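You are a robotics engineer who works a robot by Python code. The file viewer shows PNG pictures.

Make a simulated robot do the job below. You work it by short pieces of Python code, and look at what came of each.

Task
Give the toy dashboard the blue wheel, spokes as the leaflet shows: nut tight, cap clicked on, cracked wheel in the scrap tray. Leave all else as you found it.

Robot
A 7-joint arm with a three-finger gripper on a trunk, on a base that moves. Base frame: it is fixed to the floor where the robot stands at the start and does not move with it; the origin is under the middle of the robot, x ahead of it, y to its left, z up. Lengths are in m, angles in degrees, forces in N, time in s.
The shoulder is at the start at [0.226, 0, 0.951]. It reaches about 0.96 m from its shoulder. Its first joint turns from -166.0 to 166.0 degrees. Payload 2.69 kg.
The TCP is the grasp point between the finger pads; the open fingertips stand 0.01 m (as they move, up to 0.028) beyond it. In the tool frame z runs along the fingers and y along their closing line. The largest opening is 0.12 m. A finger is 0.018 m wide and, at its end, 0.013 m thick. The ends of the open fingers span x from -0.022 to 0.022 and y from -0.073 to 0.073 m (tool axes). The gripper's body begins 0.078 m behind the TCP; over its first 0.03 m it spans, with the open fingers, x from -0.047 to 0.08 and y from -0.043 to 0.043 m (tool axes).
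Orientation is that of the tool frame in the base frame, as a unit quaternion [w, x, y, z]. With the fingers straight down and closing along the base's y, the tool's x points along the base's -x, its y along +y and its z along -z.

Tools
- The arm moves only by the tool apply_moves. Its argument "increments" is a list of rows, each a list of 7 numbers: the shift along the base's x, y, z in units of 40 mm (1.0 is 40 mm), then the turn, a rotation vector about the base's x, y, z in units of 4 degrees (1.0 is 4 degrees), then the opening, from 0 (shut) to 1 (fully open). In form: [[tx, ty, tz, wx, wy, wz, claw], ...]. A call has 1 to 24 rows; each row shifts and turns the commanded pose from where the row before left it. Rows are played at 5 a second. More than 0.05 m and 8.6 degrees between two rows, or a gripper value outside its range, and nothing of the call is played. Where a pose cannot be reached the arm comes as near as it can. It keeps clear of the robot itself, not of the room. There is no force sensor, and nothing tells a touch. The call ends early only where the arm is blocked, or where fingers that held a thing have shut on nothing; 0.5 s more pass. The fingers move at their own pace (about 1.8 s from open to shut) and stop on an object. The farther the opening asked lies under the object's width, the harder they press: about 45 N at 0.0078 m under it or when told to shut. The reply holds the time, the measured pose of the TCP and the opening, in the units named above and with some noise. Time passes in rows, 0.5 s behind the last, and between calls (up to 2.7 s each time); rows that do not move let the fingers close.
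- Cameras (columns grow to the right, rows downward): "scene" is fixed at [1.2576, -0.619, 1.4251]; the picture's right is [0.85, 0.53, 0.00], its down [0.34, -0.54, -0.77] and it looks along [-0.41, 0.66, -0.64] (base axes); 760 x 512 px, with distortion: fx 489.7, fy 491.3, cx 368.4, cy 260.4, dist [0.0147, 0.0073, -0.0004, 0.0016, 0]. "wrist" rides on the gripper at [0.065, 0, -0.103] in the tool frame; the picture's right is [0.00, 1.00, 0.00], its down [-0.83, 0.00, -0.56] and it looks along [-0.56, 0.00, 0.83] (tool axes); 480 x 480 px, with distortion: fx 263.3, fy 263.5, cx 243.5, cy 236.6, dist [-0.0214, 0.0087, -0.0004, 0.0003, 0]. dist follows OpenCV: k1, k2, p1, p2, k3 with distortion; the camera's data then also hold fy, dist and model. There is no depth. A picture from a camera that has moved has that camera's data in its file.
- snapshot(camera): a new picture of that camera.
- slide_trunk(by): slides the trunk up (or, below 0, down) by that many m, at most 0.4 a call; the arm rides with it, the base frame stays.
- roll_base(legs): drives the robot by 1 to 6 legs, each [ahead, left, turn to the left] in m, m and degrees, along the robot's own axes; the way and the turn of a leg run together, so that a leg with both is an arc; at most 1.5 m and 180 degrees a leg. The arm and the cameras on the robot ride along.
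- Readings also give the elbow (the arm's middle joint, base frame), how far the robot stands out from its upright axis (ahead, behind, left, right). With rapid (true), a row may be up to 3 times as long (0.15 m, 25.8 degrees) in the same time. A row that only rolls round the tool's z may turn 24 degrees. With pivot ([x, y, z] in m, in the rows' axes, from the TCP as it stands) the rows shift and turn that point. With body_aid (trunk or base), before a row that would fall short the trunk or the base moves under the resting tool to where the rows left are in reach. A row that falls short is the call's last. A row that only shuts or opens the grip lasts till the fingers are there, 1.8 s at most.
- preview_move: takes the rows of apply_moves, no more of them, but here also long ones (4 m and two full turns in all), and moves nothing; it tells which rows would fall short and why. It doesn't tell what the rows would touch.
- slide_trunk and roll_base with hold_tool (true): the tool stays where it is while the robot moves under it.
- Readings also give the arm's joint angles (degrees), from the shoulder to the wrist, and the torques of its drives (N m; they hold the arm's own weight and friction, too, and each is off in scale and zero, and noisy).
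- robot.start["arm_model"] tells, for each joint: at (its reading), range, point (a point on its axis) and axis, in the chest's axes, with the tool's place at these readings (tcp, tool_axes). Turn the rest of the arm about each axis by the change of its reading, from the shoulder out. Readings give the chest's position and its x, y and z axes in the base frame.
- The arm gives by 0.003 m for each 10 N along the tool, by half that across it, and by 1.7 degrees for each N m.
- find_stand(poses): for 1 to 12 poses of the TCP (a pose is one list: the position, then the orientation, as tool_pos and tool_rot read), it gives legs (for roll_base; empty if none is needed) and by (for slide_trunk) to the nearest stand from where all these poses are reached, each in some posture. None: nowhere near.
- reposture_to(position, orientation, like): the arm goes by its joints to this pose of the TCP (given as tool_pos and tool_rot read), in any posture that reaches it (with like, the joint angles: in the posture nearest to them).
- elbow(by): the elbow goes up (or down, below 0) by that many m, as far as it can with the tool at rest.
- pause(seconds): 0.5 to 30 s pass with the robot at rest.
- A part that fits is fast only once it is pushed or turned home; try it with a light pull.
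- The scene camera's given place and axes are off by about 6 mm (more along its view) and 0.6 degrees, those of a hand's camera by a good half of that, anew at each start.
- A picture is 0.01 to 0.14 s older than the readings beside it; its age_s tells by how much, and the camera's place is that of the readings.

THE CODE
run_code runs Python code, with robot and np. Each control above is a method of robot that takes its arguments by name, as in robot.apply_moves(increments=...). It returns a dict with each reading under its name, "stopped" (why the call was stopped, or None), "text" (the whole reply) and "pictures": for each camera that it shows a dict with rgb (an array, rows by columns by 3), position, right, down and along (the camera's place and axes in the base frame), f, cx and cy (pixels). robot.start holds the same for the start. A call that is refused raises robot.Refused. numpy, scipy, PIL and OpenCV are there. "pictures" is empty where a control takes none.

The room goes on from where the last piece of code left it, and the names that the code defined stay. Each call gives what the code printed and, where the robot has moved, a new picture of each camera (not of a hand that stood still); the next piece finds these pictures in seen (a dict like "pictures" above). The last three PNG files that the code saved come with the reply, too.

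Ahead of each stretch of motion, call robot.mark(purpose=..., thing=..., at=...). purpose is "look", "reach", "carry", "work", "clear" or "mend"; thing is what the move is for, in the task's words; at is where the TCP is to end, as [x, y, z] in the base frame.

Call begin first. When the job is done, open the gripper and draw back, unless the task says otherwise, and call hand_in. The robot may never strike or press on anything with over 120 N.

Request:
begin()

```text
The code runs in /workdir/runs/start0.
time: 0.0
tool_pos: [0.4268, 0.3194, 0.9841]
tool_rot: [0.0, 0.0, 1.0, 0.0]
finger_gap: 0.12
joint angles: [4.1, 110.4, -60.2, 111.6, -58.6, 107.6, -62.0]
joint torques: [0.13, 12.26, 7.7, -4.55, -0.07, -0.14, -0.12]
elbow: [0.5566, 0.0053, 1.0916]
trunk travel left (down, up): [-0.528, 0.085]
robot x, y, heading: [0.0025, 0.0002, -0.1]
stands out: [0.633, 0.306, 0.401, 0.306]
chest position: [0.1246, 0.0001, 0.9507]
chest axes: [[1.0, 0.0, 0.0], [0.0, 1.0, 0.0], [0.0, 0.0, 1.0]]
at 0 s; pictures: scene, wrist
```

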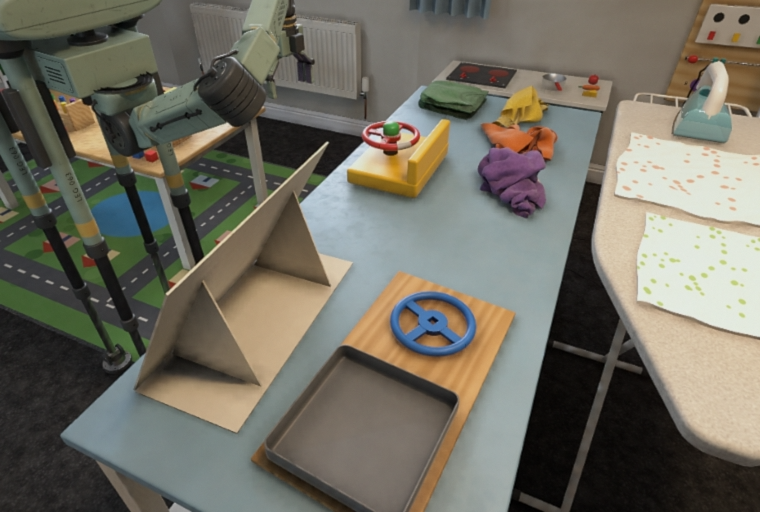

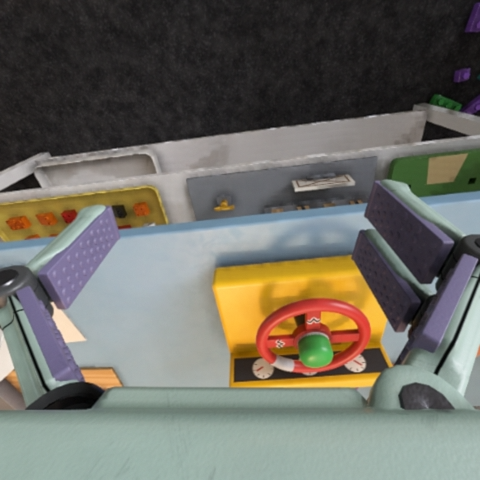

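```python
from PIL import Image
import cv2
s=robot.start
print(s.keys())
for k,v in s.items():
    if k not in('pictures',): print(k, v)
for c,p in s['pictures'].items():
    print(c,{k:v for k,v in p.items() if k!='rgb'})
def crop(p,x0,y0,x1,y1,sc,name):
    im=Image.fromarray(p['rgb']).crop((x0,y0,x1,y1)).resize((int((x1-x0)*sc),int((y1-y0)*sc)),Image.BICUBIC); im.save(name)
crop(s['pictures']['scene'],330,100,470,210,7,'a.png')
crop(s['pictures']['wrist'],200,240,410,400,5,'b.png')
crop(s['pictures']['scene'],360,270,520,380,6,'c.png')
```

```text
dict_keys(['stopped', 'text', 'time', 'tool_pos', 'tool_rot', 'finger_gap', 'joint angles', 'joint torques', 'elbow', 'trunk travel left (down, up)', 'robot x, y, heading', 'stands out', 'chest position', 'chest axes', 'pictures', 'arm_model'])
stopped None
text time: 0.0
tool_pos: [0.4268, 0.3194, 0.9841]
tool_rot: [0.0, 0.0, 1.0, 0.0]
finger_gap: 0.12
joint angles: [4.1, 110.4, -60.2, 111.6, -58.6, 107.6, -62.0]
joint torques: [0.13, 12.26, 7.7, -4.55, -0.07, -0.14, -0.12]
elbow: [0.5566, 0.0053, 1.0916]
trunk travel left (down, up): [-0.528, 0.085]
robot x, y, heading: [0.0025, 0.0002, -0.1]
stands out: [0.633, 0.306, 0.401, 0.306]
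chest position: [0.1246, 0.0001, 0.9507]
chest axes: [[1.0, 0.0, 0.0], [0.0, 1.0, 0.0], [0.0, 0.0, 1.0]]
time 0.0
tool_pos [0.4268, 0.3194, 0.9841]
tool_rot [0.0, 0.0, 1.0, 0.0]
finger_gap 0.12
joint angles [4.1, 110.4, -60.2, 111.6, -58.6, 107.6, -62.0]
joint torques [0.13, 12.26, 7.7, -4.55, -0.07, -0.14, -0.12]
elbow [0.5566, 0.0053, 1.0916]
trunk travel left (down, up) [-0.528, 0.085]
robot x, y, heading [0.0025, 0.0002, -0.1]
stands out [0.633, 0.306, 0.401, 0.306]
chest position [0.1246, 0.0001, 0.9507]
chest axes [[1.0, 0.0, 0.0], [0.0, 1.0, 0.0], [0.0, 0.0, 1.0]]
arm_model {'at': [4.11, 110.44, -60.24, 111.65, -58.63, 107.62, -61.99], 'range': [[-164.0, 164.0], [-66.0, 124.0], [-147.0, 147.0], [2.0, 147.0], [-164.0, 164.0], [-115.0, 115.0], [-172.0, 172.0]], 'point': [[0.1, 0.0, 0.1], [0.1, 0.0, 0.0], [0.2009, -0.0073, 0.0377], [0.4326, 0.0068, 0.1422], [0.4102, 0.1129, 0.1946], [0.3006, 0.3189, 0.2689], [0.3006, 0.3189, 0.1989]], 'axis': [[0.0, 0.0, -1.0], [-0.0717, -0.9974, 0.0], [0.9346, -0.0672, 0.3493], [-0.338, -0.4733, 0.8135], [-0.4476, 0.8412, 0.3034], [-0.8828, -0.4697, -0.0003], [-0.0001, 0.0008, -1.0]], 'slides': [False, False, False, False, False, False, False], 'tcp': [0.3006, 0.3191, 0.0335], 'tool_axes': [[-1.0, -0.0001, 0.0001], [-0.0001, 1.0, 0.0008], [-0.0001, 0.0008, -1.0]]}
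scene {'position': array([ 1.2576, -0.619 ,  1.4251]), 'right': array([0.8499, 0.5269, 0.    ]), 'down': array([ 0.3357, -0.5416, -0.7707]), 'along': array([-0.4061,  0.6551, -0.6372]), 'f': 489.7, 'cx': 368.4, 'cy': 260.4, 'fy': 491.3, 'dist': array([ 0.0147,  0.0073, -0.0004,  0.0016,  0.    ]), 'model': 'radial', 'age_s': 0.023}
wrist {'position': array([0.3621, 0.3185, 1.0874]), 'right': array([-5.9e-03,  1.0e+00,  2.0e-04]), 'down': array([0.8316, 0.0047, 0.5553]), 'along': array([ 0.5553,  0.0034, -0.8316]), 'f': 263.3, 'cx': 243.5, 'cy': 236.6, 'fy': 263.5, 'dist': array([-0.0214,  0.0087, -0.0004,  0.0003,  0.    ]), 'model': 'radial', 'age_s': 0.043}
at 0 s; pictures: a.png, b.png, c.png
```

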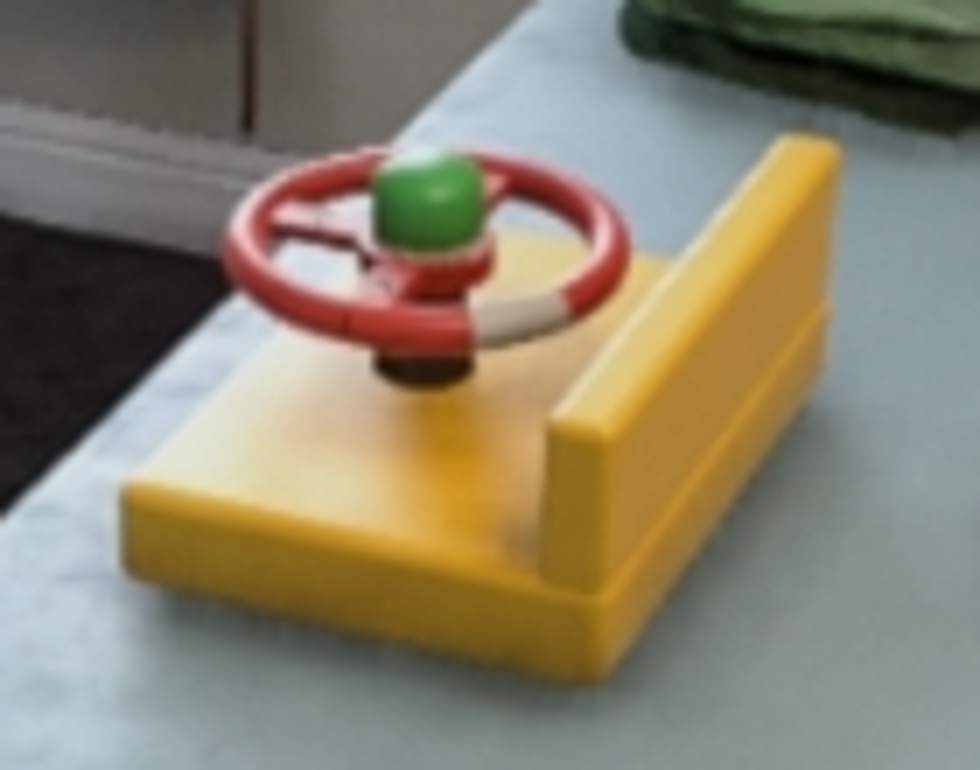

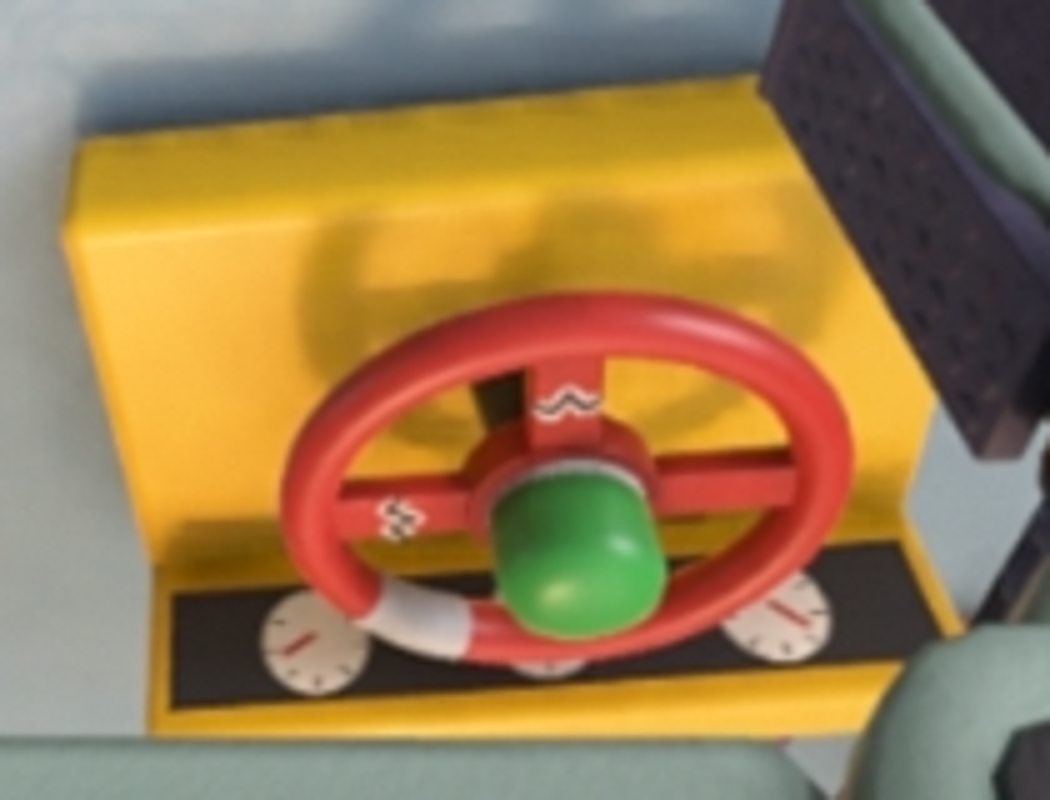

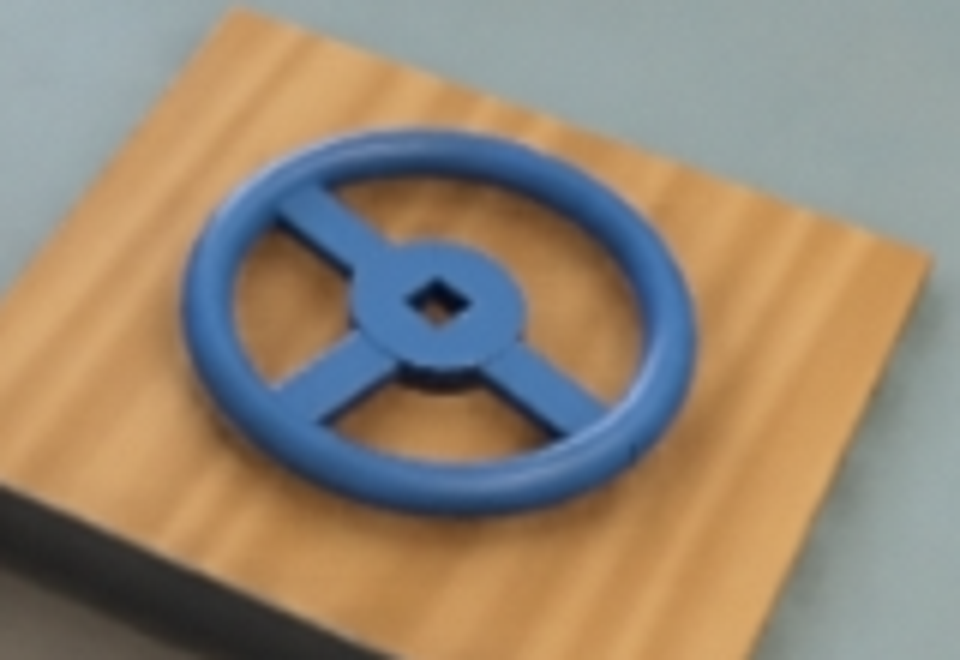

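```python
from scipy.spatial.transform import Rotation as Rot
def K(p): return np.array([[p['f'],0,p['cx']],[0,p.get('fy',p['f']),p['cy']],[0,0,1.]])
def Rc(p):
    R=np.array([p['right'],p['down'],p['along']],float)
    u,_,vt=np.linalg.svd(R); return u@vt
def ray(p,u,v):
    q=cv2.undistortPoints(np.array([[[u,v]]],float),K(p),np.array(p['dist'],float))[0,0]
    d=Rc(p).T@np.array([q[0],q[1],1]); return np.array(p['position'],float),d/np.linalg.norm(d)
def onz(p,u,v,z):
    o,d=ray(p,u,v); return o+d*(z-o[2])/d[2]
def proj(p,X):
    X=np.atleast_2d(np.array(X,float)); Y=(X-p['position'])@Rc(p).T
    return cv2.projectPoints(Y,np.zeros(3),np.zeros(3),K(p),np.array(p['dist'],float))[0][:,0]
def tri(*obs):
    A=np.zeros((3,3));b=np.zeros(3);rs=[]
    for p,u,v in obs:
        o,d=ray(p,u,v);M=np.eye(3)-np.outer(d,d);A+=M;b+=M@o;rs.append((o,M))
    X=np.linalg.solve(A,b); return X,[round(float(np.linalg.norm(M@(X-o))),4) for o,M in rs]
np.set_printoptions(precision=4,suppress=True,linewidth=150)
S0=s['pictures']['scene'];W0=s['pictures']['wrist']
print('cap top',tri((S0,330+430/7,100+175/7),(W0,200+582/5,240+580/5)))
print('dash corner top near -y',tri((S0,330+125/7,100+487/7),(W0,200+68/5,240+235/5)))
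print('dash corner bottom near -y',tri((S0,330+125/7,100+572/7),(W0,200+80/5,240+142/5)))
print('tape',tri((S0,330+520/7,100+318/7),(W0,200+420/5,240+620/5)))
for z in (0.7,0.72,0.74):
    print(z,'blue',onz(S0,433,320,z+.02),'stand',[onz(S0,*q,z) for q in [(137,390),(237,432),(352,262)]],'table',onz(S0,62,435,z),onz(S0,601,112,z))
```

```text
cap top (array([0.6826, 0.4172, 0.891 ]), [0.0024, 0.0024])
dash corner top near -y (array([0.6354, 0.2799, 0.8145]), [0.0042, 0.0042])
dash corner bottom near -y (array([0.6325, 0.281 , 0.7779]), [0.005, 0.005])
tape (array([0.7413, 0.3824, 0.8661]), [0.0009, 0.0009])
0.7 blue [1.013  0.0168 0.72  ] stand [array([ 0.6373, -0.391 ,  0.7   ]), array([ 0.8439, -0.3589,  0.7   ]), array([0.7663, 0.1015, 0.7   ])] table [ 0.6067 -0.5105  0.7   ] [1.0678 1.2837 0.7   ]
0.72 blue [ 1.02   -0.0012  0.74  ] stand [array([ 0.6544, -0.3972,  0.72  ]), array([ 0.8553, -0.3661,  0.72  ]), array([0.7798, 0.0816, 0.72  ])] table [ 0.6246 -0.5135  0.72  ] [1.0731 1.2312 0.72  ]
0.74 blue [ 1.0269 -0.0193  0.76  ] stand [array([ 0.6715, -0.4035,  0.74  ]), array([ 0.8667, -0.3732,  0.74  ]), array([0.7934, 0.0618, 0.74  ])] table [ 0.6426 -0.5165  0.74  ] [1.0783 1.1787 0.74  ]
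at 0 s; pictures: none, as the robot has not moved
```

```python
z=0.78
A,B,C=[onz(S0,*q,z) for q in [(137,390),(237,432),(352,262)]]
print(A,B,C,A+C-B)
for zt in (1.0,1.03,1.06,1.09):
    print(zt,onz(S0,327,143,zt),onz(S0,168,293,zt))
print('blue',onz(S0,433,320,z+.025))
print('board',[onz(S0,*q,z+.01) for q in [(399,272),(515,312),(251,459)]])
print('tray',[onz(S0,*q,z+.04) for q in [(342,344),(460,396),(263,447)]])
print('table',[onz(S0,*q,z) for q in [(62,435),(601,112),(421,86),(510,505)]])
crop(S0,120,130,380,440,3.5,'a.png')
Image.fromarray(W0['rgb']).rotate(180).resize((960,960),Image.BICUBIC).save('b.png')
Image.fromarray(S0['rgb']).resize((1520,1024),Image.BICUBIC).save('c.png')
```

```text
[ 0.7058 -0.4161  0.78  ] [ 0.8895 -0.3876  0.78  ] [0.8205 0.022  0.78  ] [ 0.6367 -0.0065  0.78  ]
1.0 [0.7341 0.0749 1.    ] [ 0.8059 -0.3697  1.    ]
1.03 [0.771  0.0259 1.03  ] [ 0.8378 -0.3873  1.03  ]
1.06 [ 0.808 -0.023  1.06 ] [ 0.8696 -0.4049  1.06  ]
1.09 [ 0.8449 -0.072   1.09  ] [ 0.9015 -0.4225  1.09  ]
blue [ 1.0425 -0.0598  0.805 ]
board [array([0.9232, 0.0353, 0.79  ]), array([1.1539, 0.0493, 0.79  ]), array([ 0.9399, -0.411 ,  0.79  ])]
tray [array([ 0.9467, -0.1981,  0.82  ]), array([ 1.1471, -0.1887,  0.82  ]), array([ 0.957, -0.4  ,  0.82 ])]
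table [array([ 0.6785, -0.5225,  0.78  ]), array([1.0888, 1.0738, 0.78  ]), array([0.4892, 0.9797, 0.78  ]), array([ 1.2601, -0.2782,  0.78  ])]
at 0 s; pictures: a.png, b.png, c.png
```

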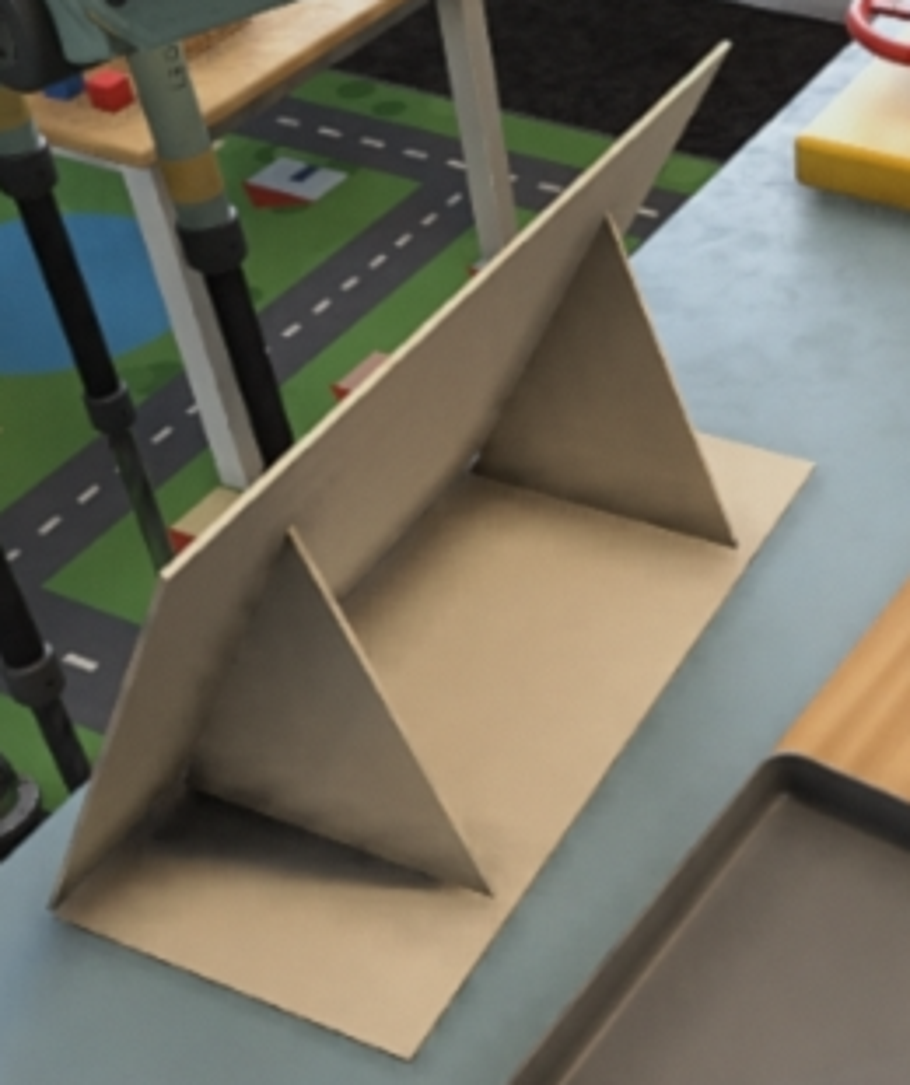

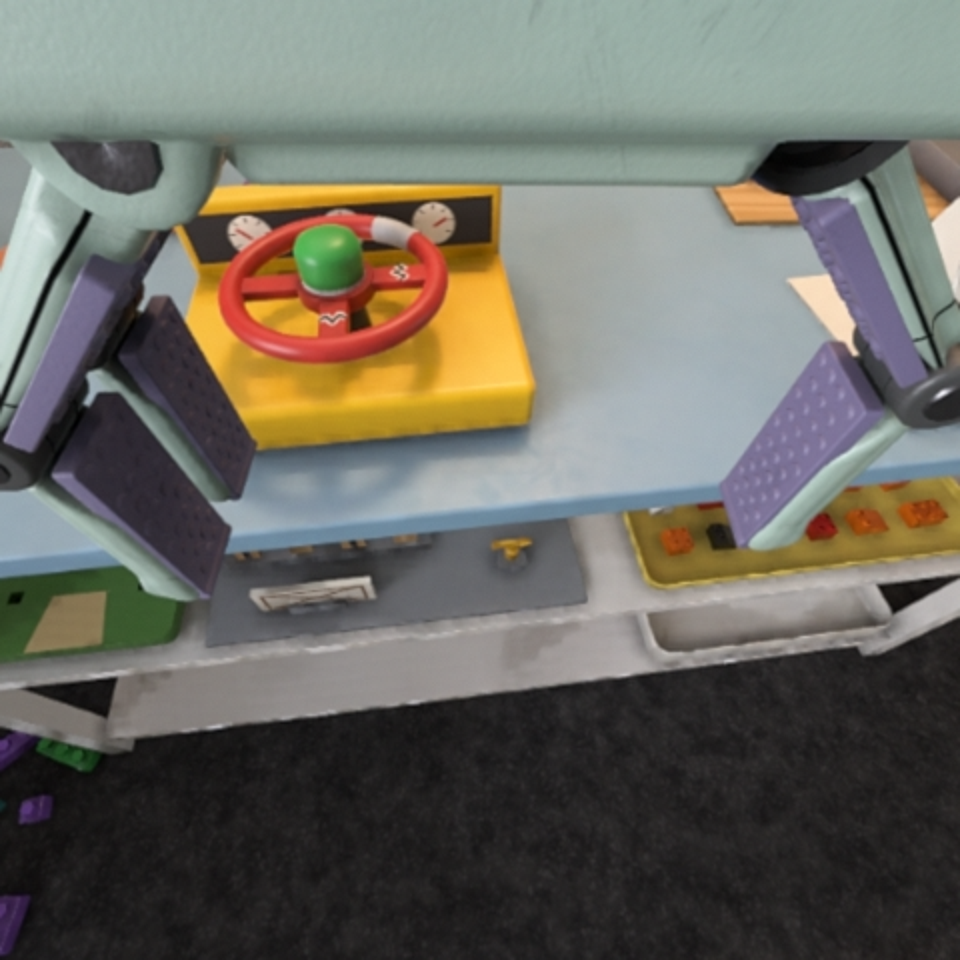

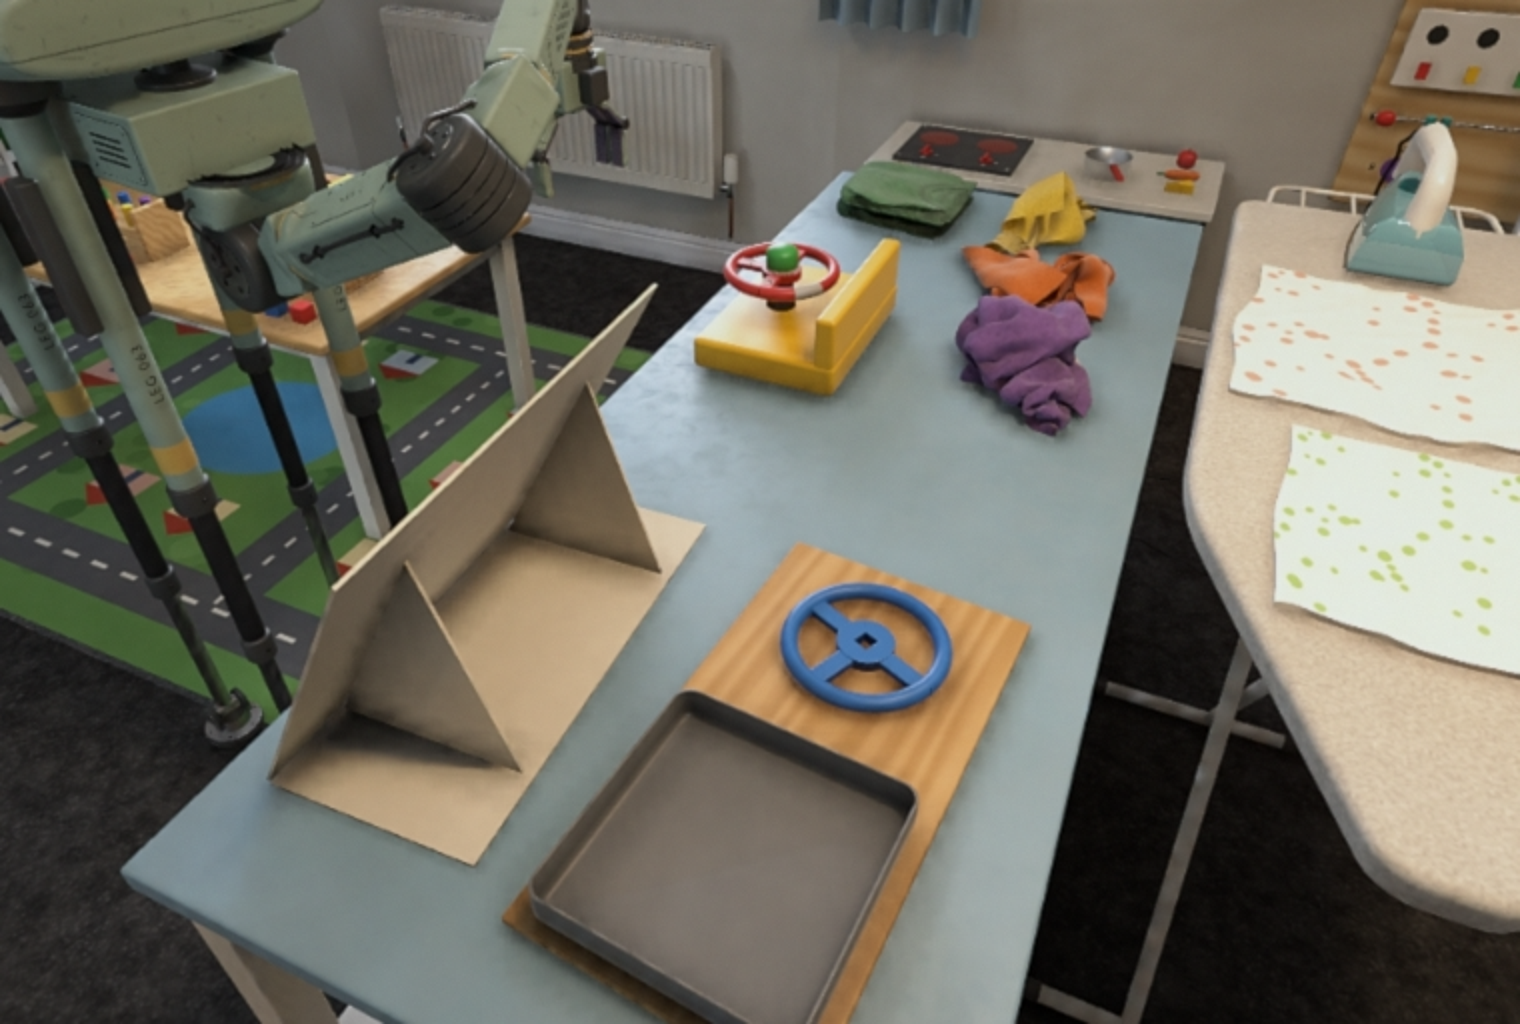

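```python
AM=s['arm_model']
def fk(q,chest,axes=np.eye(3)):
    R=np.eye(3);t=np.zeros(3);pts=[]
    for i in range(7):
        a=np.array(AM['axis'][i]);p=np.array(AM['point'][i])
        pts.append(R@p+t)
        Ri=Rot.from_rotvec(a/np.linalg.norm(a)*np.radians(q[i]-AM['at'][i])).as_matrix()
        t=R@(p-Ri@p)+t;R=R@Ri
    pts.append(R@np.array(AM['tcp'])+t)
    Ax=np.array(axes).T
    return np.array(pts)@Ax.T+chest, Ax@R@np.array(AM['tool_axes']).T
def q2R(q): return Rot.from_quat([q[1],q[2],q[3],q[0]])
def R2q(R): q=R.as_quat(); return [q[3],q[0],q[1],q[2]]
DOWN=q2R([0,0,1,0])
def ori(yaw=0,pitch=0,roll=0):
    # pitch>0 points the fingers forward
    return Rot.from_euler('z',yaw,degrees=True)*Rot.from_euler('y',-pitch,degrees=True)*Rot.from_euler('z',roll,degrees=True)*DOWN
def wcam(pos,R):
    p=dict(W0);M=R.as_matrix()
    p['position']=np.array(pos)+M@[0.065,0,-0.103];p['right']=M@[0,1,0];p['down']=M@[-0.8316,0,-0.5553];p['along']=M@[-0.5553,0,0.8316];return p
LF=np.array([[0.706,-0.416,0.78],[0.637,-0.0065,0.78],[0.771,0.026,1.03],[0.838,-0.387,1.03]])
im=W0['rgb'].copy()
c=[([0.52,-0.08,1.07],ori(-20,30),(255,0,0)),([0.50,-0.12,1.07],ori(-12,35),(0,255,0)),([0.52,0.0,1.07],ori(-35,25),(0,0,255)),([0.54,-0.05,1.07],ori(-30,20),(255,255,255))]
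for pos,R,col in c:
    uv=proj(wcam(pos,R),LF);print(uv.round(0).tolist())
    cv2.polylines(im,[uv.astype(np.int32)],True,col,1)
Image.fromarray(im).resize((960,960)).save('a.png')
def rows_to(p0,R0,p1,R1,g,n=None,step=0.035,astep=7):
    d=np.array(p1)-np.array(p0);rv=np.degrees((R1*R0.inv()).as_rotvec())
    if n is None:n=max(1,int(np.ceil(max(np.linalg.norm(d)/step,np.linalg.norm(rv)/astep))))
    return [[*(d/n/0.04),*(rv/n/4),g] for _ in range(n)]
r=robot.preview_move(increments=rows_to(s['tool_pos'],DOWN,c[0][0],c[0][1],1));print(r['text'])
ps=[[0.68,0.42,0.87,0,0,1,0],[1.05,-0.29,0.82,0,0,1,0],[1.04,-0.06,0.81,0,0,1,0]]
print(robot.find_stand(poses=ps)['text'])
```

```text
[[114.0, 167.0], [331.0, 56.0], [396.0, 277.0], [150.0, 310.0]]
[[107.0, 138.0], [354.0, 52.0], [390.0, 270.0], [143.0, 289.0]]
[[142.0, 216.0], [289.0, 90.0], [385.0, 289.0], [180.0, 337.0]]
[[133.0, 216.0], [309.0, 84.0], [415.0, 294.0], [167.0, 353.0]]
every row is in reach
legs: [[0.3, -0.075, 0.0]]
by: 0.0
at 0 s; pictures: scene, wrist, a.png
```

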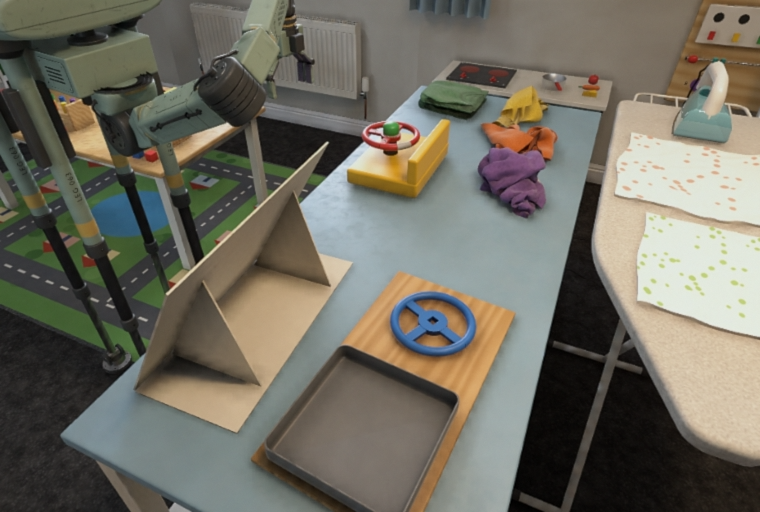

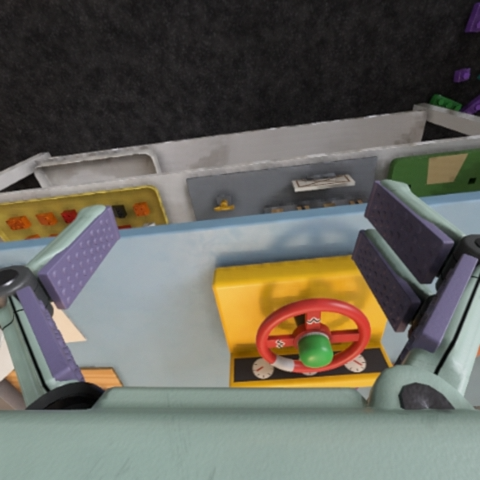

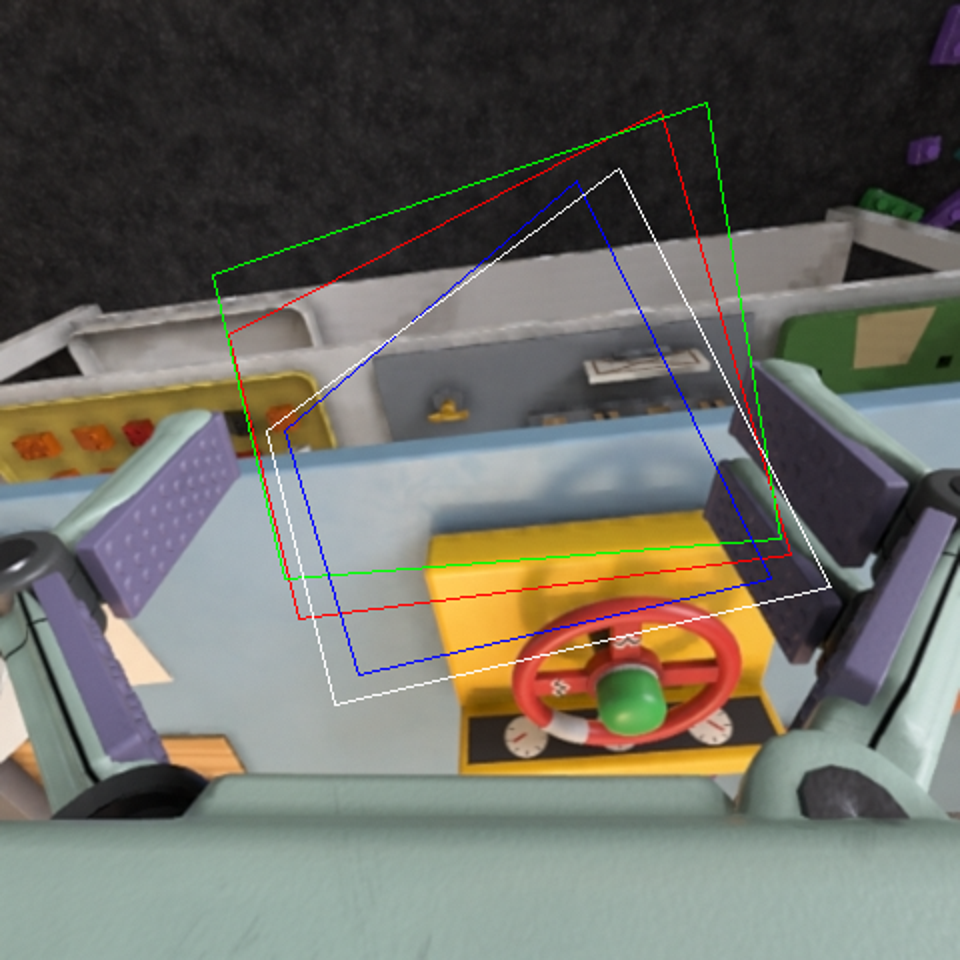

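```python
cmd={'p':np.array(s['tool_pos']),'R':DOWN,'g':1.0}
LOG=[]
def show(r):
    print('stopped',r['stopped'],'| t',r['time'],'pos',r['tool_pos'],'rot',r['tool_rot'],'gap',r['finger_gap'])
    print(' q',r['joint angles'],'\n tau',r['joint torques'],'elbow',r['elbow'],'chest',r['chest position'])
def play(rows,**kw):
    global last
    for i in range(0,len(rows),24):
        ch=[[float(x) for x in row] for row in rows[i:i+24]]
        r=robot.apply_moves(increments=ch,**kw); last=r; LOG.append(r)
        for row in ch:
            cmd['p']=cmd['p']+np.array(row[:3])*0.04; cmd['R']=Rot.from_rotvec(np.radians(np.array(row[3:6])*4))*cmd['R']; cmd['g']=row[6]
        if r['stopped']:
            print(r['text']); cmd['p']=np.array(r['tool_pos']);cmd['R']=q2R(r['tool_rot']); return r
    show(r); return r
def go(p,R=None,g=None,**kw):
    return play(rows_to(cmd['p'],cmd['R'],p,cmd['R'] if R is None else R,cmd['g'] if g is None else g,**kw))
W0b=seen['wrist'];S0b=seen['scene']
robot.mark(purpose='look',thing='leaflet',at=[0.52,-0.07,1.07])
r=go([0.52,-0.07,1.07],ori(-20,28),step=0.04)
W1=r['pictures']['wrist']
Image.fromarray(W1['rgb']).crop((90,40,420,340)).rotate(180).resize((1320,1200),Image.BICUBIC).save('a.png')
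```

```text
stopped None | t 2.9 pos [0.5191, -0.0695, 1.0693] rot [0.24, 0.167, 0.955, -0.039] gap 0.12
 q [85.0, 111.4, -32.9, 128.2, -63.1, 108.6, -103.4] 
 tau [-0.28, 9.68, 4.58, -6.67, -0.81, -0.26, -0.11] elbow [0.2757, -0.321, 1.1095] chest [0.1246, 0.0002, 0.9511]
Traceback (most recent call last):
  File "code5", line 22, in <module>
    W1=r['pictures']['wrist']
       ~~~~~~~~~~~~~^^^^^^^^^
KeyError: 'wrist'
at 3 s; pictures: scene, wrist
```

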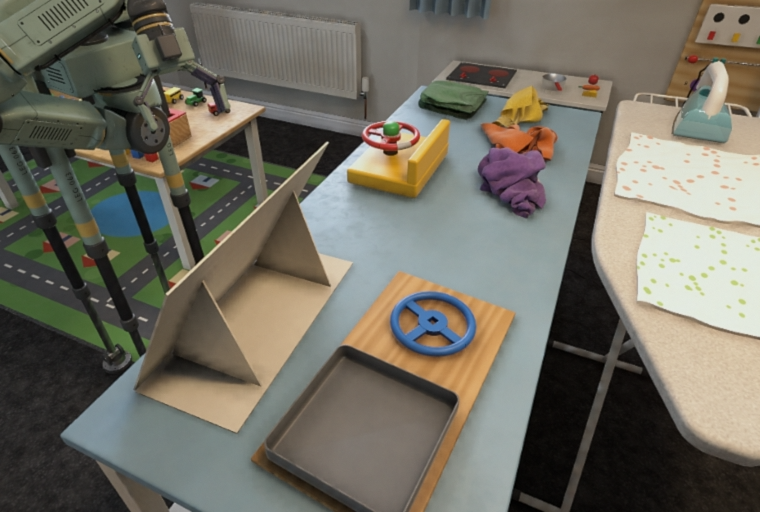

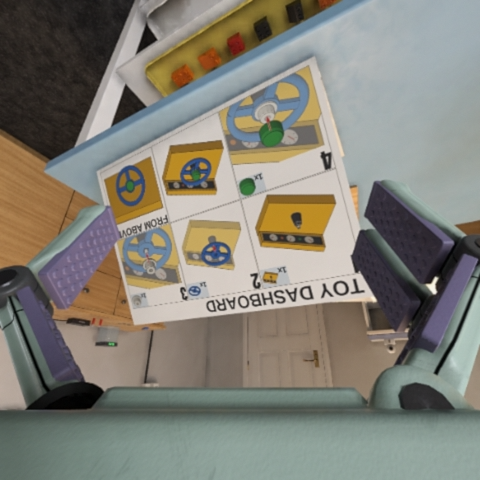

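```python
def snap(cam,n=4):
    ps=[robot.snapshot(camera=cam)['pictures'][cam] for _ in range(n)]
    p=dict(ps[0]);p['rgb']=np.mean([q['rgb'] for q in ps],0).round().astype(np.uint8)
    for k in('position','right','down','along'):p[k]=np.mean([q[k] for q in ps],0)
    return p
W1=snap('wrist',6)
src=np.float32([[375,301],[135,325],[96,170],[315,56]]);dst=np.float32([[30,30],[1470,30],[1470,1000],[30,1000]])
H=cv2.getPerspectiveTransform(src,dst)
o=cv2.warpPerspective(W1['rgb'],H,(1500,1030),flags=cv2.INTER_CUBIC)
Image.fromarray(o).save('a.png')
Image.fromarray(W1['rgb']).crop((90,130,240,250)).rotate(180).resize((1200,960),Image.LANCZOS).save('b.png')
S1=snap('scene',6)
crop(S1,345,105,455,200,10,'c.png')
```

```text
at 3 s; pictures: a.png, b.png, c.png
```

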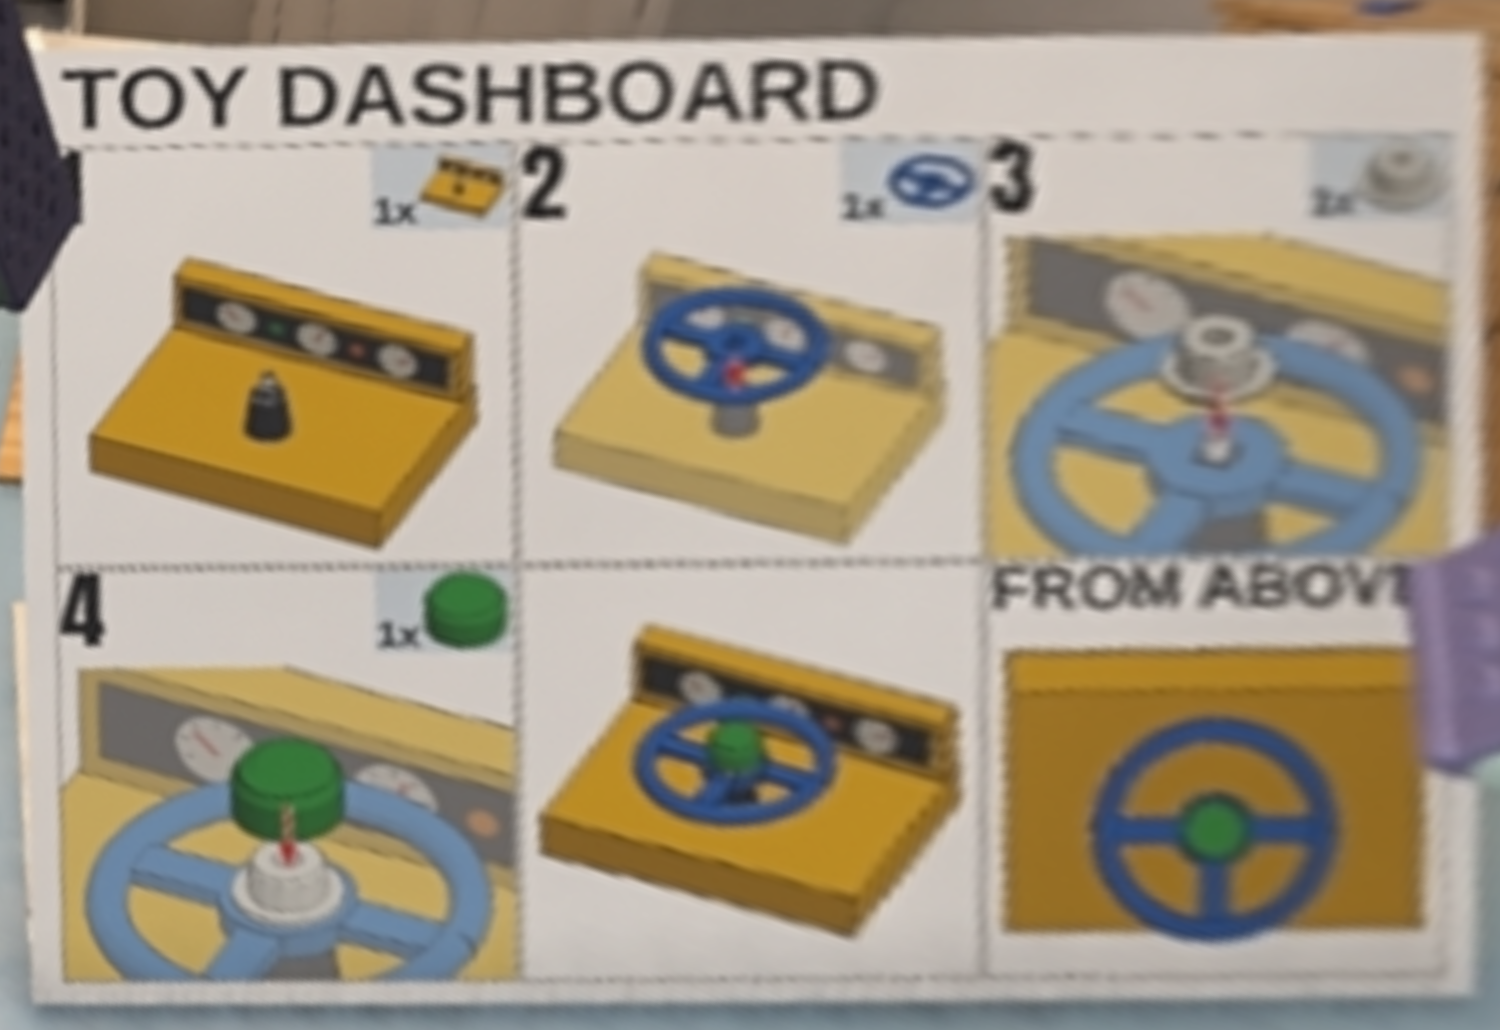

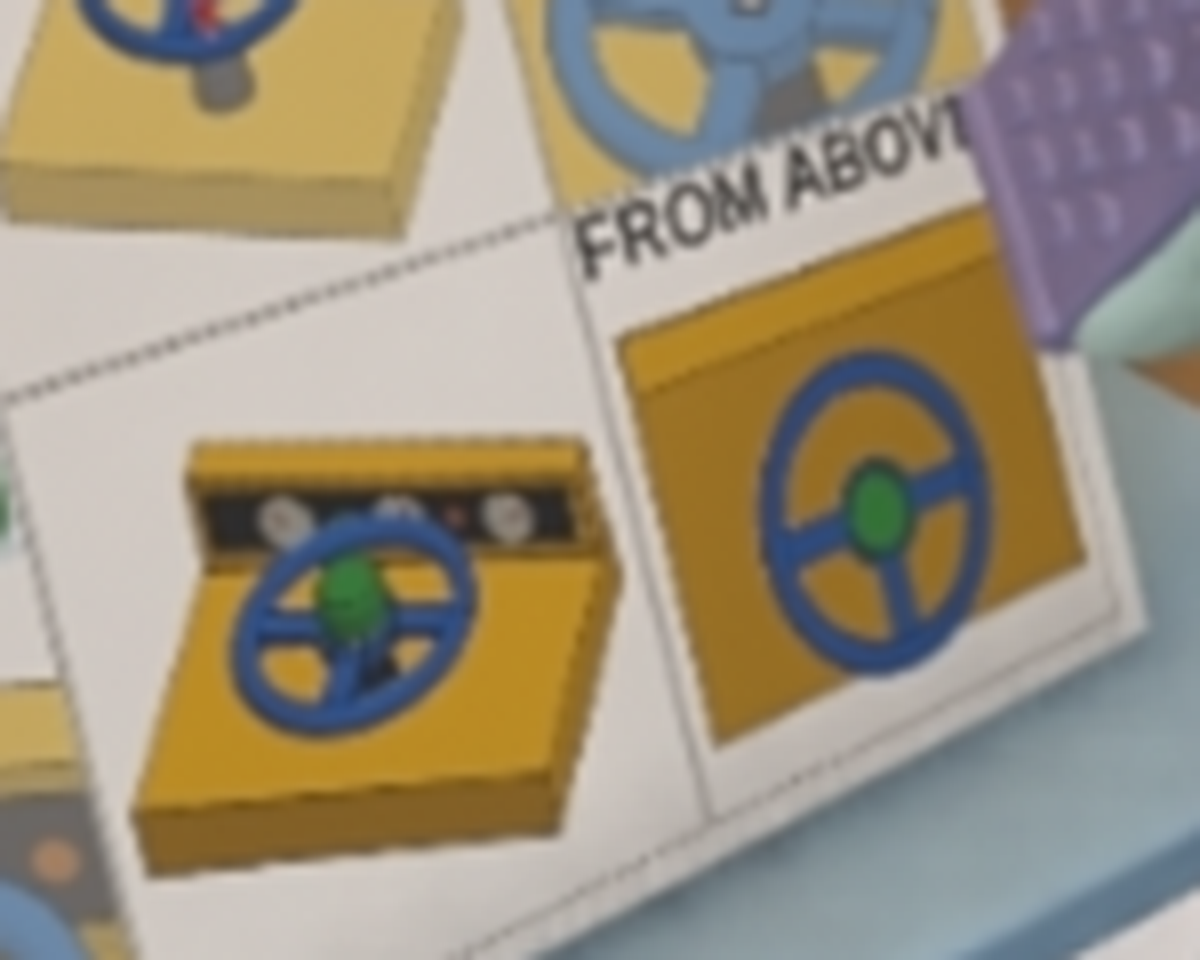

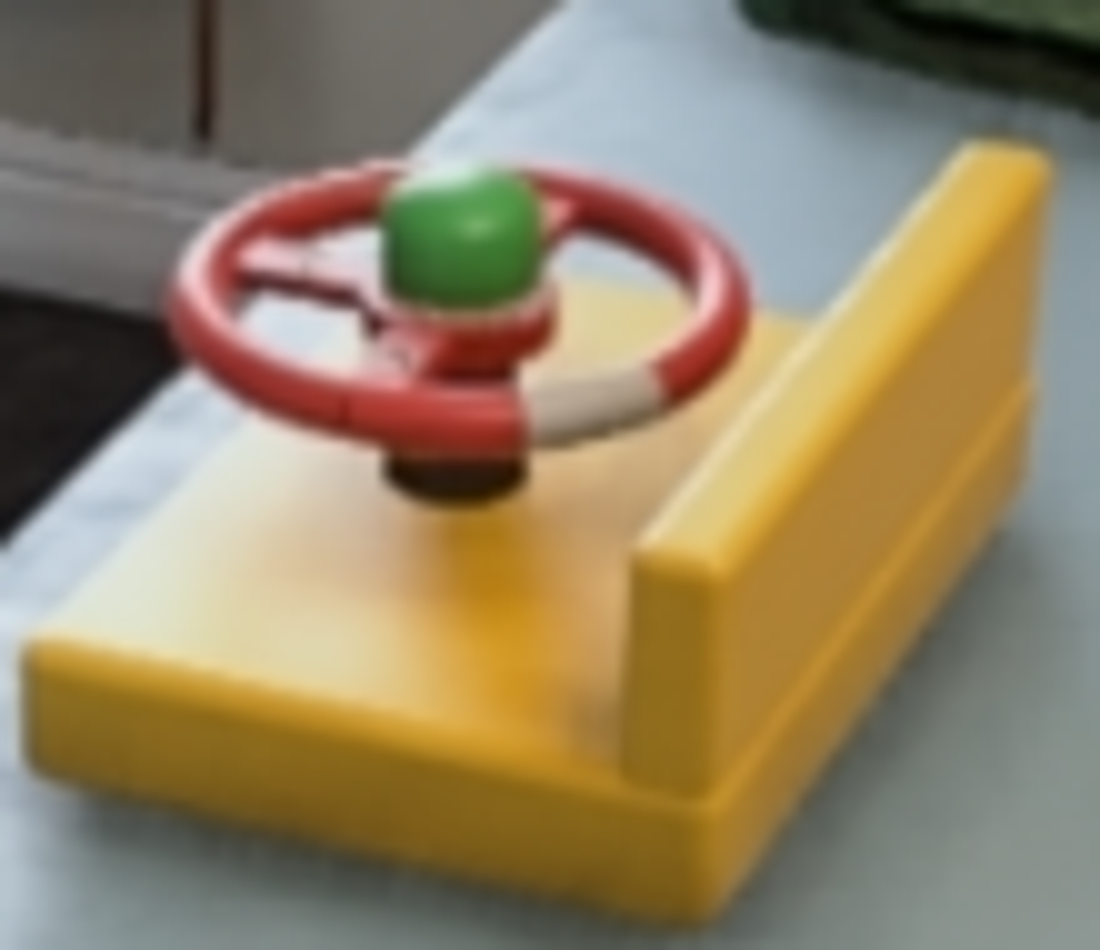

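```python
print('leaf top far',tri((S1,327,143),(W1,375,301)))
print('leaf top near',tri((S1,168,293),(W1,135,325)))
print('leaf bottom near',tri((S1,136,389),(W1,96,170)))
print('table corner',tri((S1,62,435),(W1,46,171)))
for z in (0.77,0.78):
    print(z,[onz(W0,*q,z) for q in [(125,238),(240,226),(360,213)]],[onz(W1,*q,z) for q in [(46,171),(200,86),(350,8)]])
crop(W1,20,0,400,200,3.5,'a.png')
crop(S1,380,280,490,365,10,'b.png')
print(robot.find_stand(poses=[[0.68,0.42,0.87,0,0,1,0],[1.0,-0.27,0.81,0,0,1,0],[1.0,-0.27,0.9,0,0,1,0],[1.04,-0.06,0.81,0,0,1,0]])['text'])
```

```text
leaf top far (array([0.7859, 0.0084, 1.0443]), [0.0031, 0.0031])
leaf top near (array([ 0.8436, -0.3994,  1.042 ]), [0.0081, 0.0081])
leaf bottom near (array([ 0.6906, -0.4218,  0.7777]), [0.0113, 0.0113])
table corner (array([ 0.6615, -0.5261,  0.7713]), [0.0088, 0.0088])
0.77 [array([0.5775, 0.1467, 0.77  ]), array([0.5561, 0.3148, 0.77  ]), array([0.5342, 0.4795, 0.77  ])] [array([ 0.6596, -0.539 ,  0.77  ]), array([ 0.6105, -0.168 ,  0.77  ]), array([0.5871, 0.0314, 0.77  ])]
0.78 [array([0.5707, 0.1521, 0.78  ]), array([0.55  , 0.3149, 0.78  ]), array([0.5288, 0.4744, 0.78  ])] [array([ 0.6529, -0.525 ,  0.78  ]), array([ 0.6052, -0.1643,  0.78  ]), array([0.5824, 0.0296, 0.78  ])]
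legs: [[0.3, -0.075, 0.0]]
by: 0.0
at 3 s; pictures: scene, wrist, a.png, b.png
```

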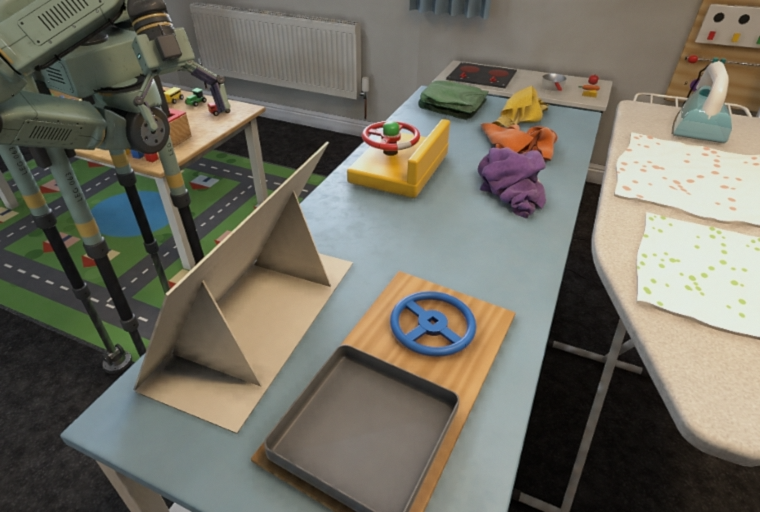

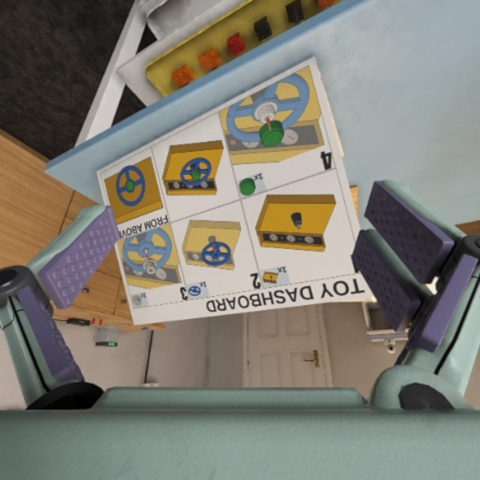

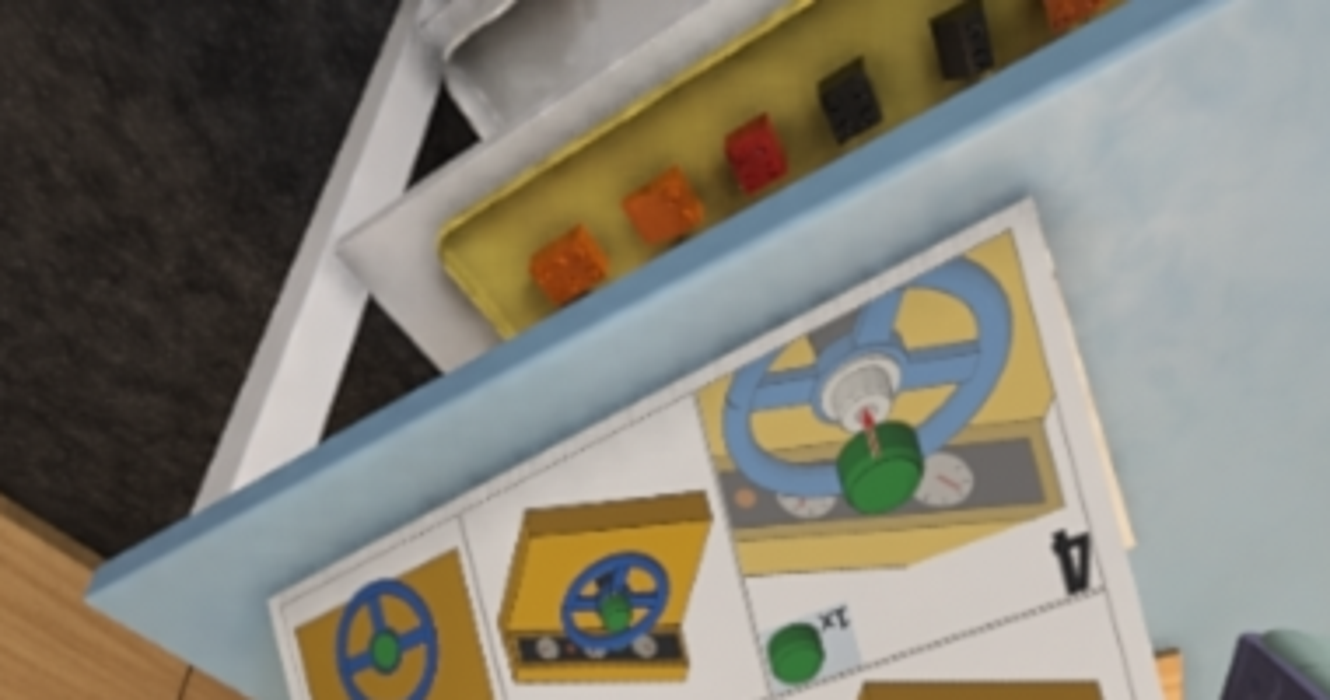

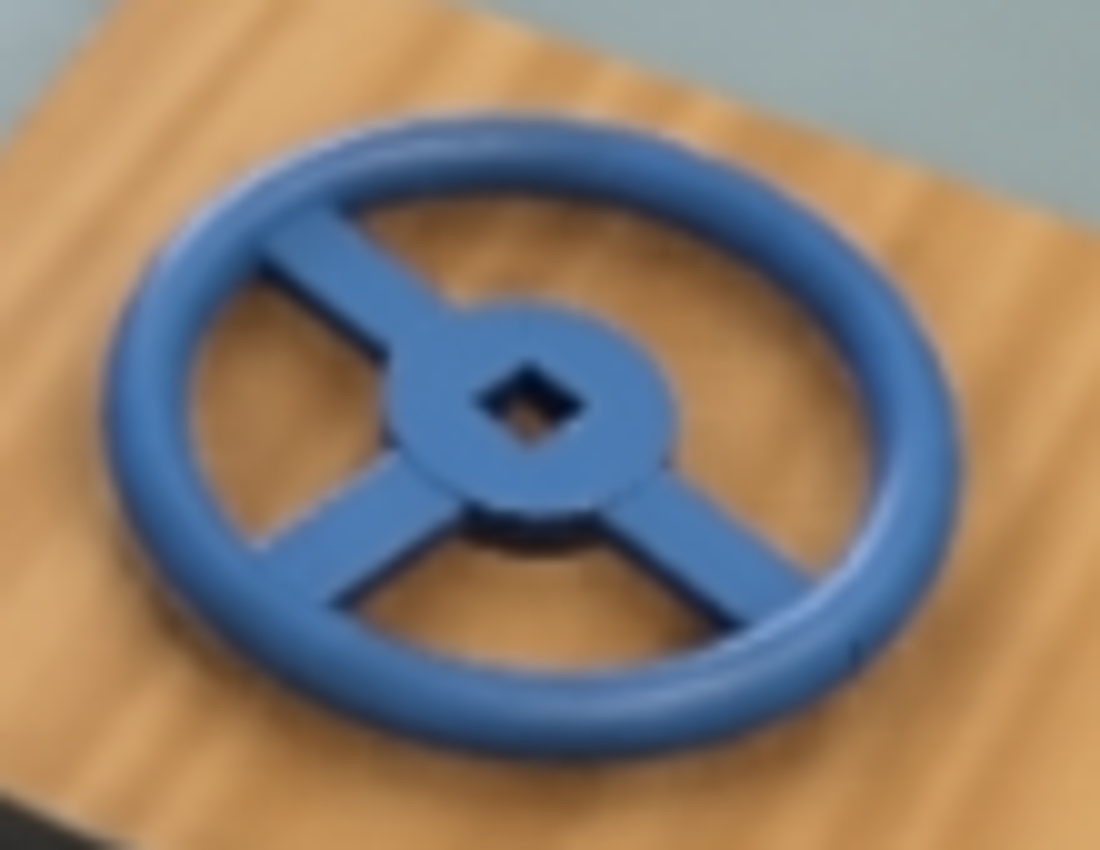

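```python
print('foot',onz(S1,117,362,0.01), last['stands out'], last['trunk travel left (down, up)'])
zb=0.795
cb=onz(S1,380+53.0-.5,280+40.2-.5,zb);print(cb)
for q in [(29.5,58.0),(30,22.5),(77.5,61)]:
    d=onz(S1,380+q[0]-.5,280+q[1]-.5,zb-.003)-cb;print(np.degrees(np.arctan2(d[1],d[0])),np.linalg.norm(d))
for q in [(10.2,41),(96.2,47),(38.5,38),(67.8,42),(47.5,40),(58.7,40.5)]:
    d=onz(S1,380+q[0]-.5,280+q[1]-.5,zb)-cb;print('r',np.linalg.norm(d))
# shelf under the table
for z in (0.3,0.4,0.45,0.5): print(z,onz(W1,20+338/3.5,247/3.5,z),onz(W1,20+790/3.5,0,z),onz(W0,200,170,z))
print(onz(W0,40,155,0.1),onz(W0,425,108,0.1))
```

```text
foot [-0.1149 -0.1328  0.01  ] [0.567, 0.306, 0.306, 0.391] [-0.528, 0.085]
[ 1.038  -0.0506  0.795 ]
-106.73960827374333 0.05835511201201352
160.02919973119913 0.06023722387924546
-18.81360282170223 0.05850374885841777
r 0.07541795511695212
r 0.0749039091430579
r 0.025641969576037153
r 0.025840072977601738
r 0.009640625340261668
r 0.009969034533857776
0.3 [ 0.7281 -0.5602  0.3   ] [ 0.7008 -0.1286  0.3   ] [0.6421 0.1862 0.3   ]
0.4 [ 0.6909 -0.497   0.4   ] [ 0.6669 -0.1174  0.4   ] [0.6065 0.203  0.4   ]
0.45 [ 0.6722 -0.4653  0.45  ] [ 0.6499 -0.1117  0.45  ] [0.5888 0.2114 0.45  ]
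0.5 [ 0.6536 -0.4337  0.5   ] [ 0.6329 -0.1061  0.5   ] [0.571  0.2198 0.5   ]
[ 0.6564 -0.4472  0.1   ] [0.4885 0.9415 0.1   ]
at 3 s; pictures: none, as the robot has not moved
```

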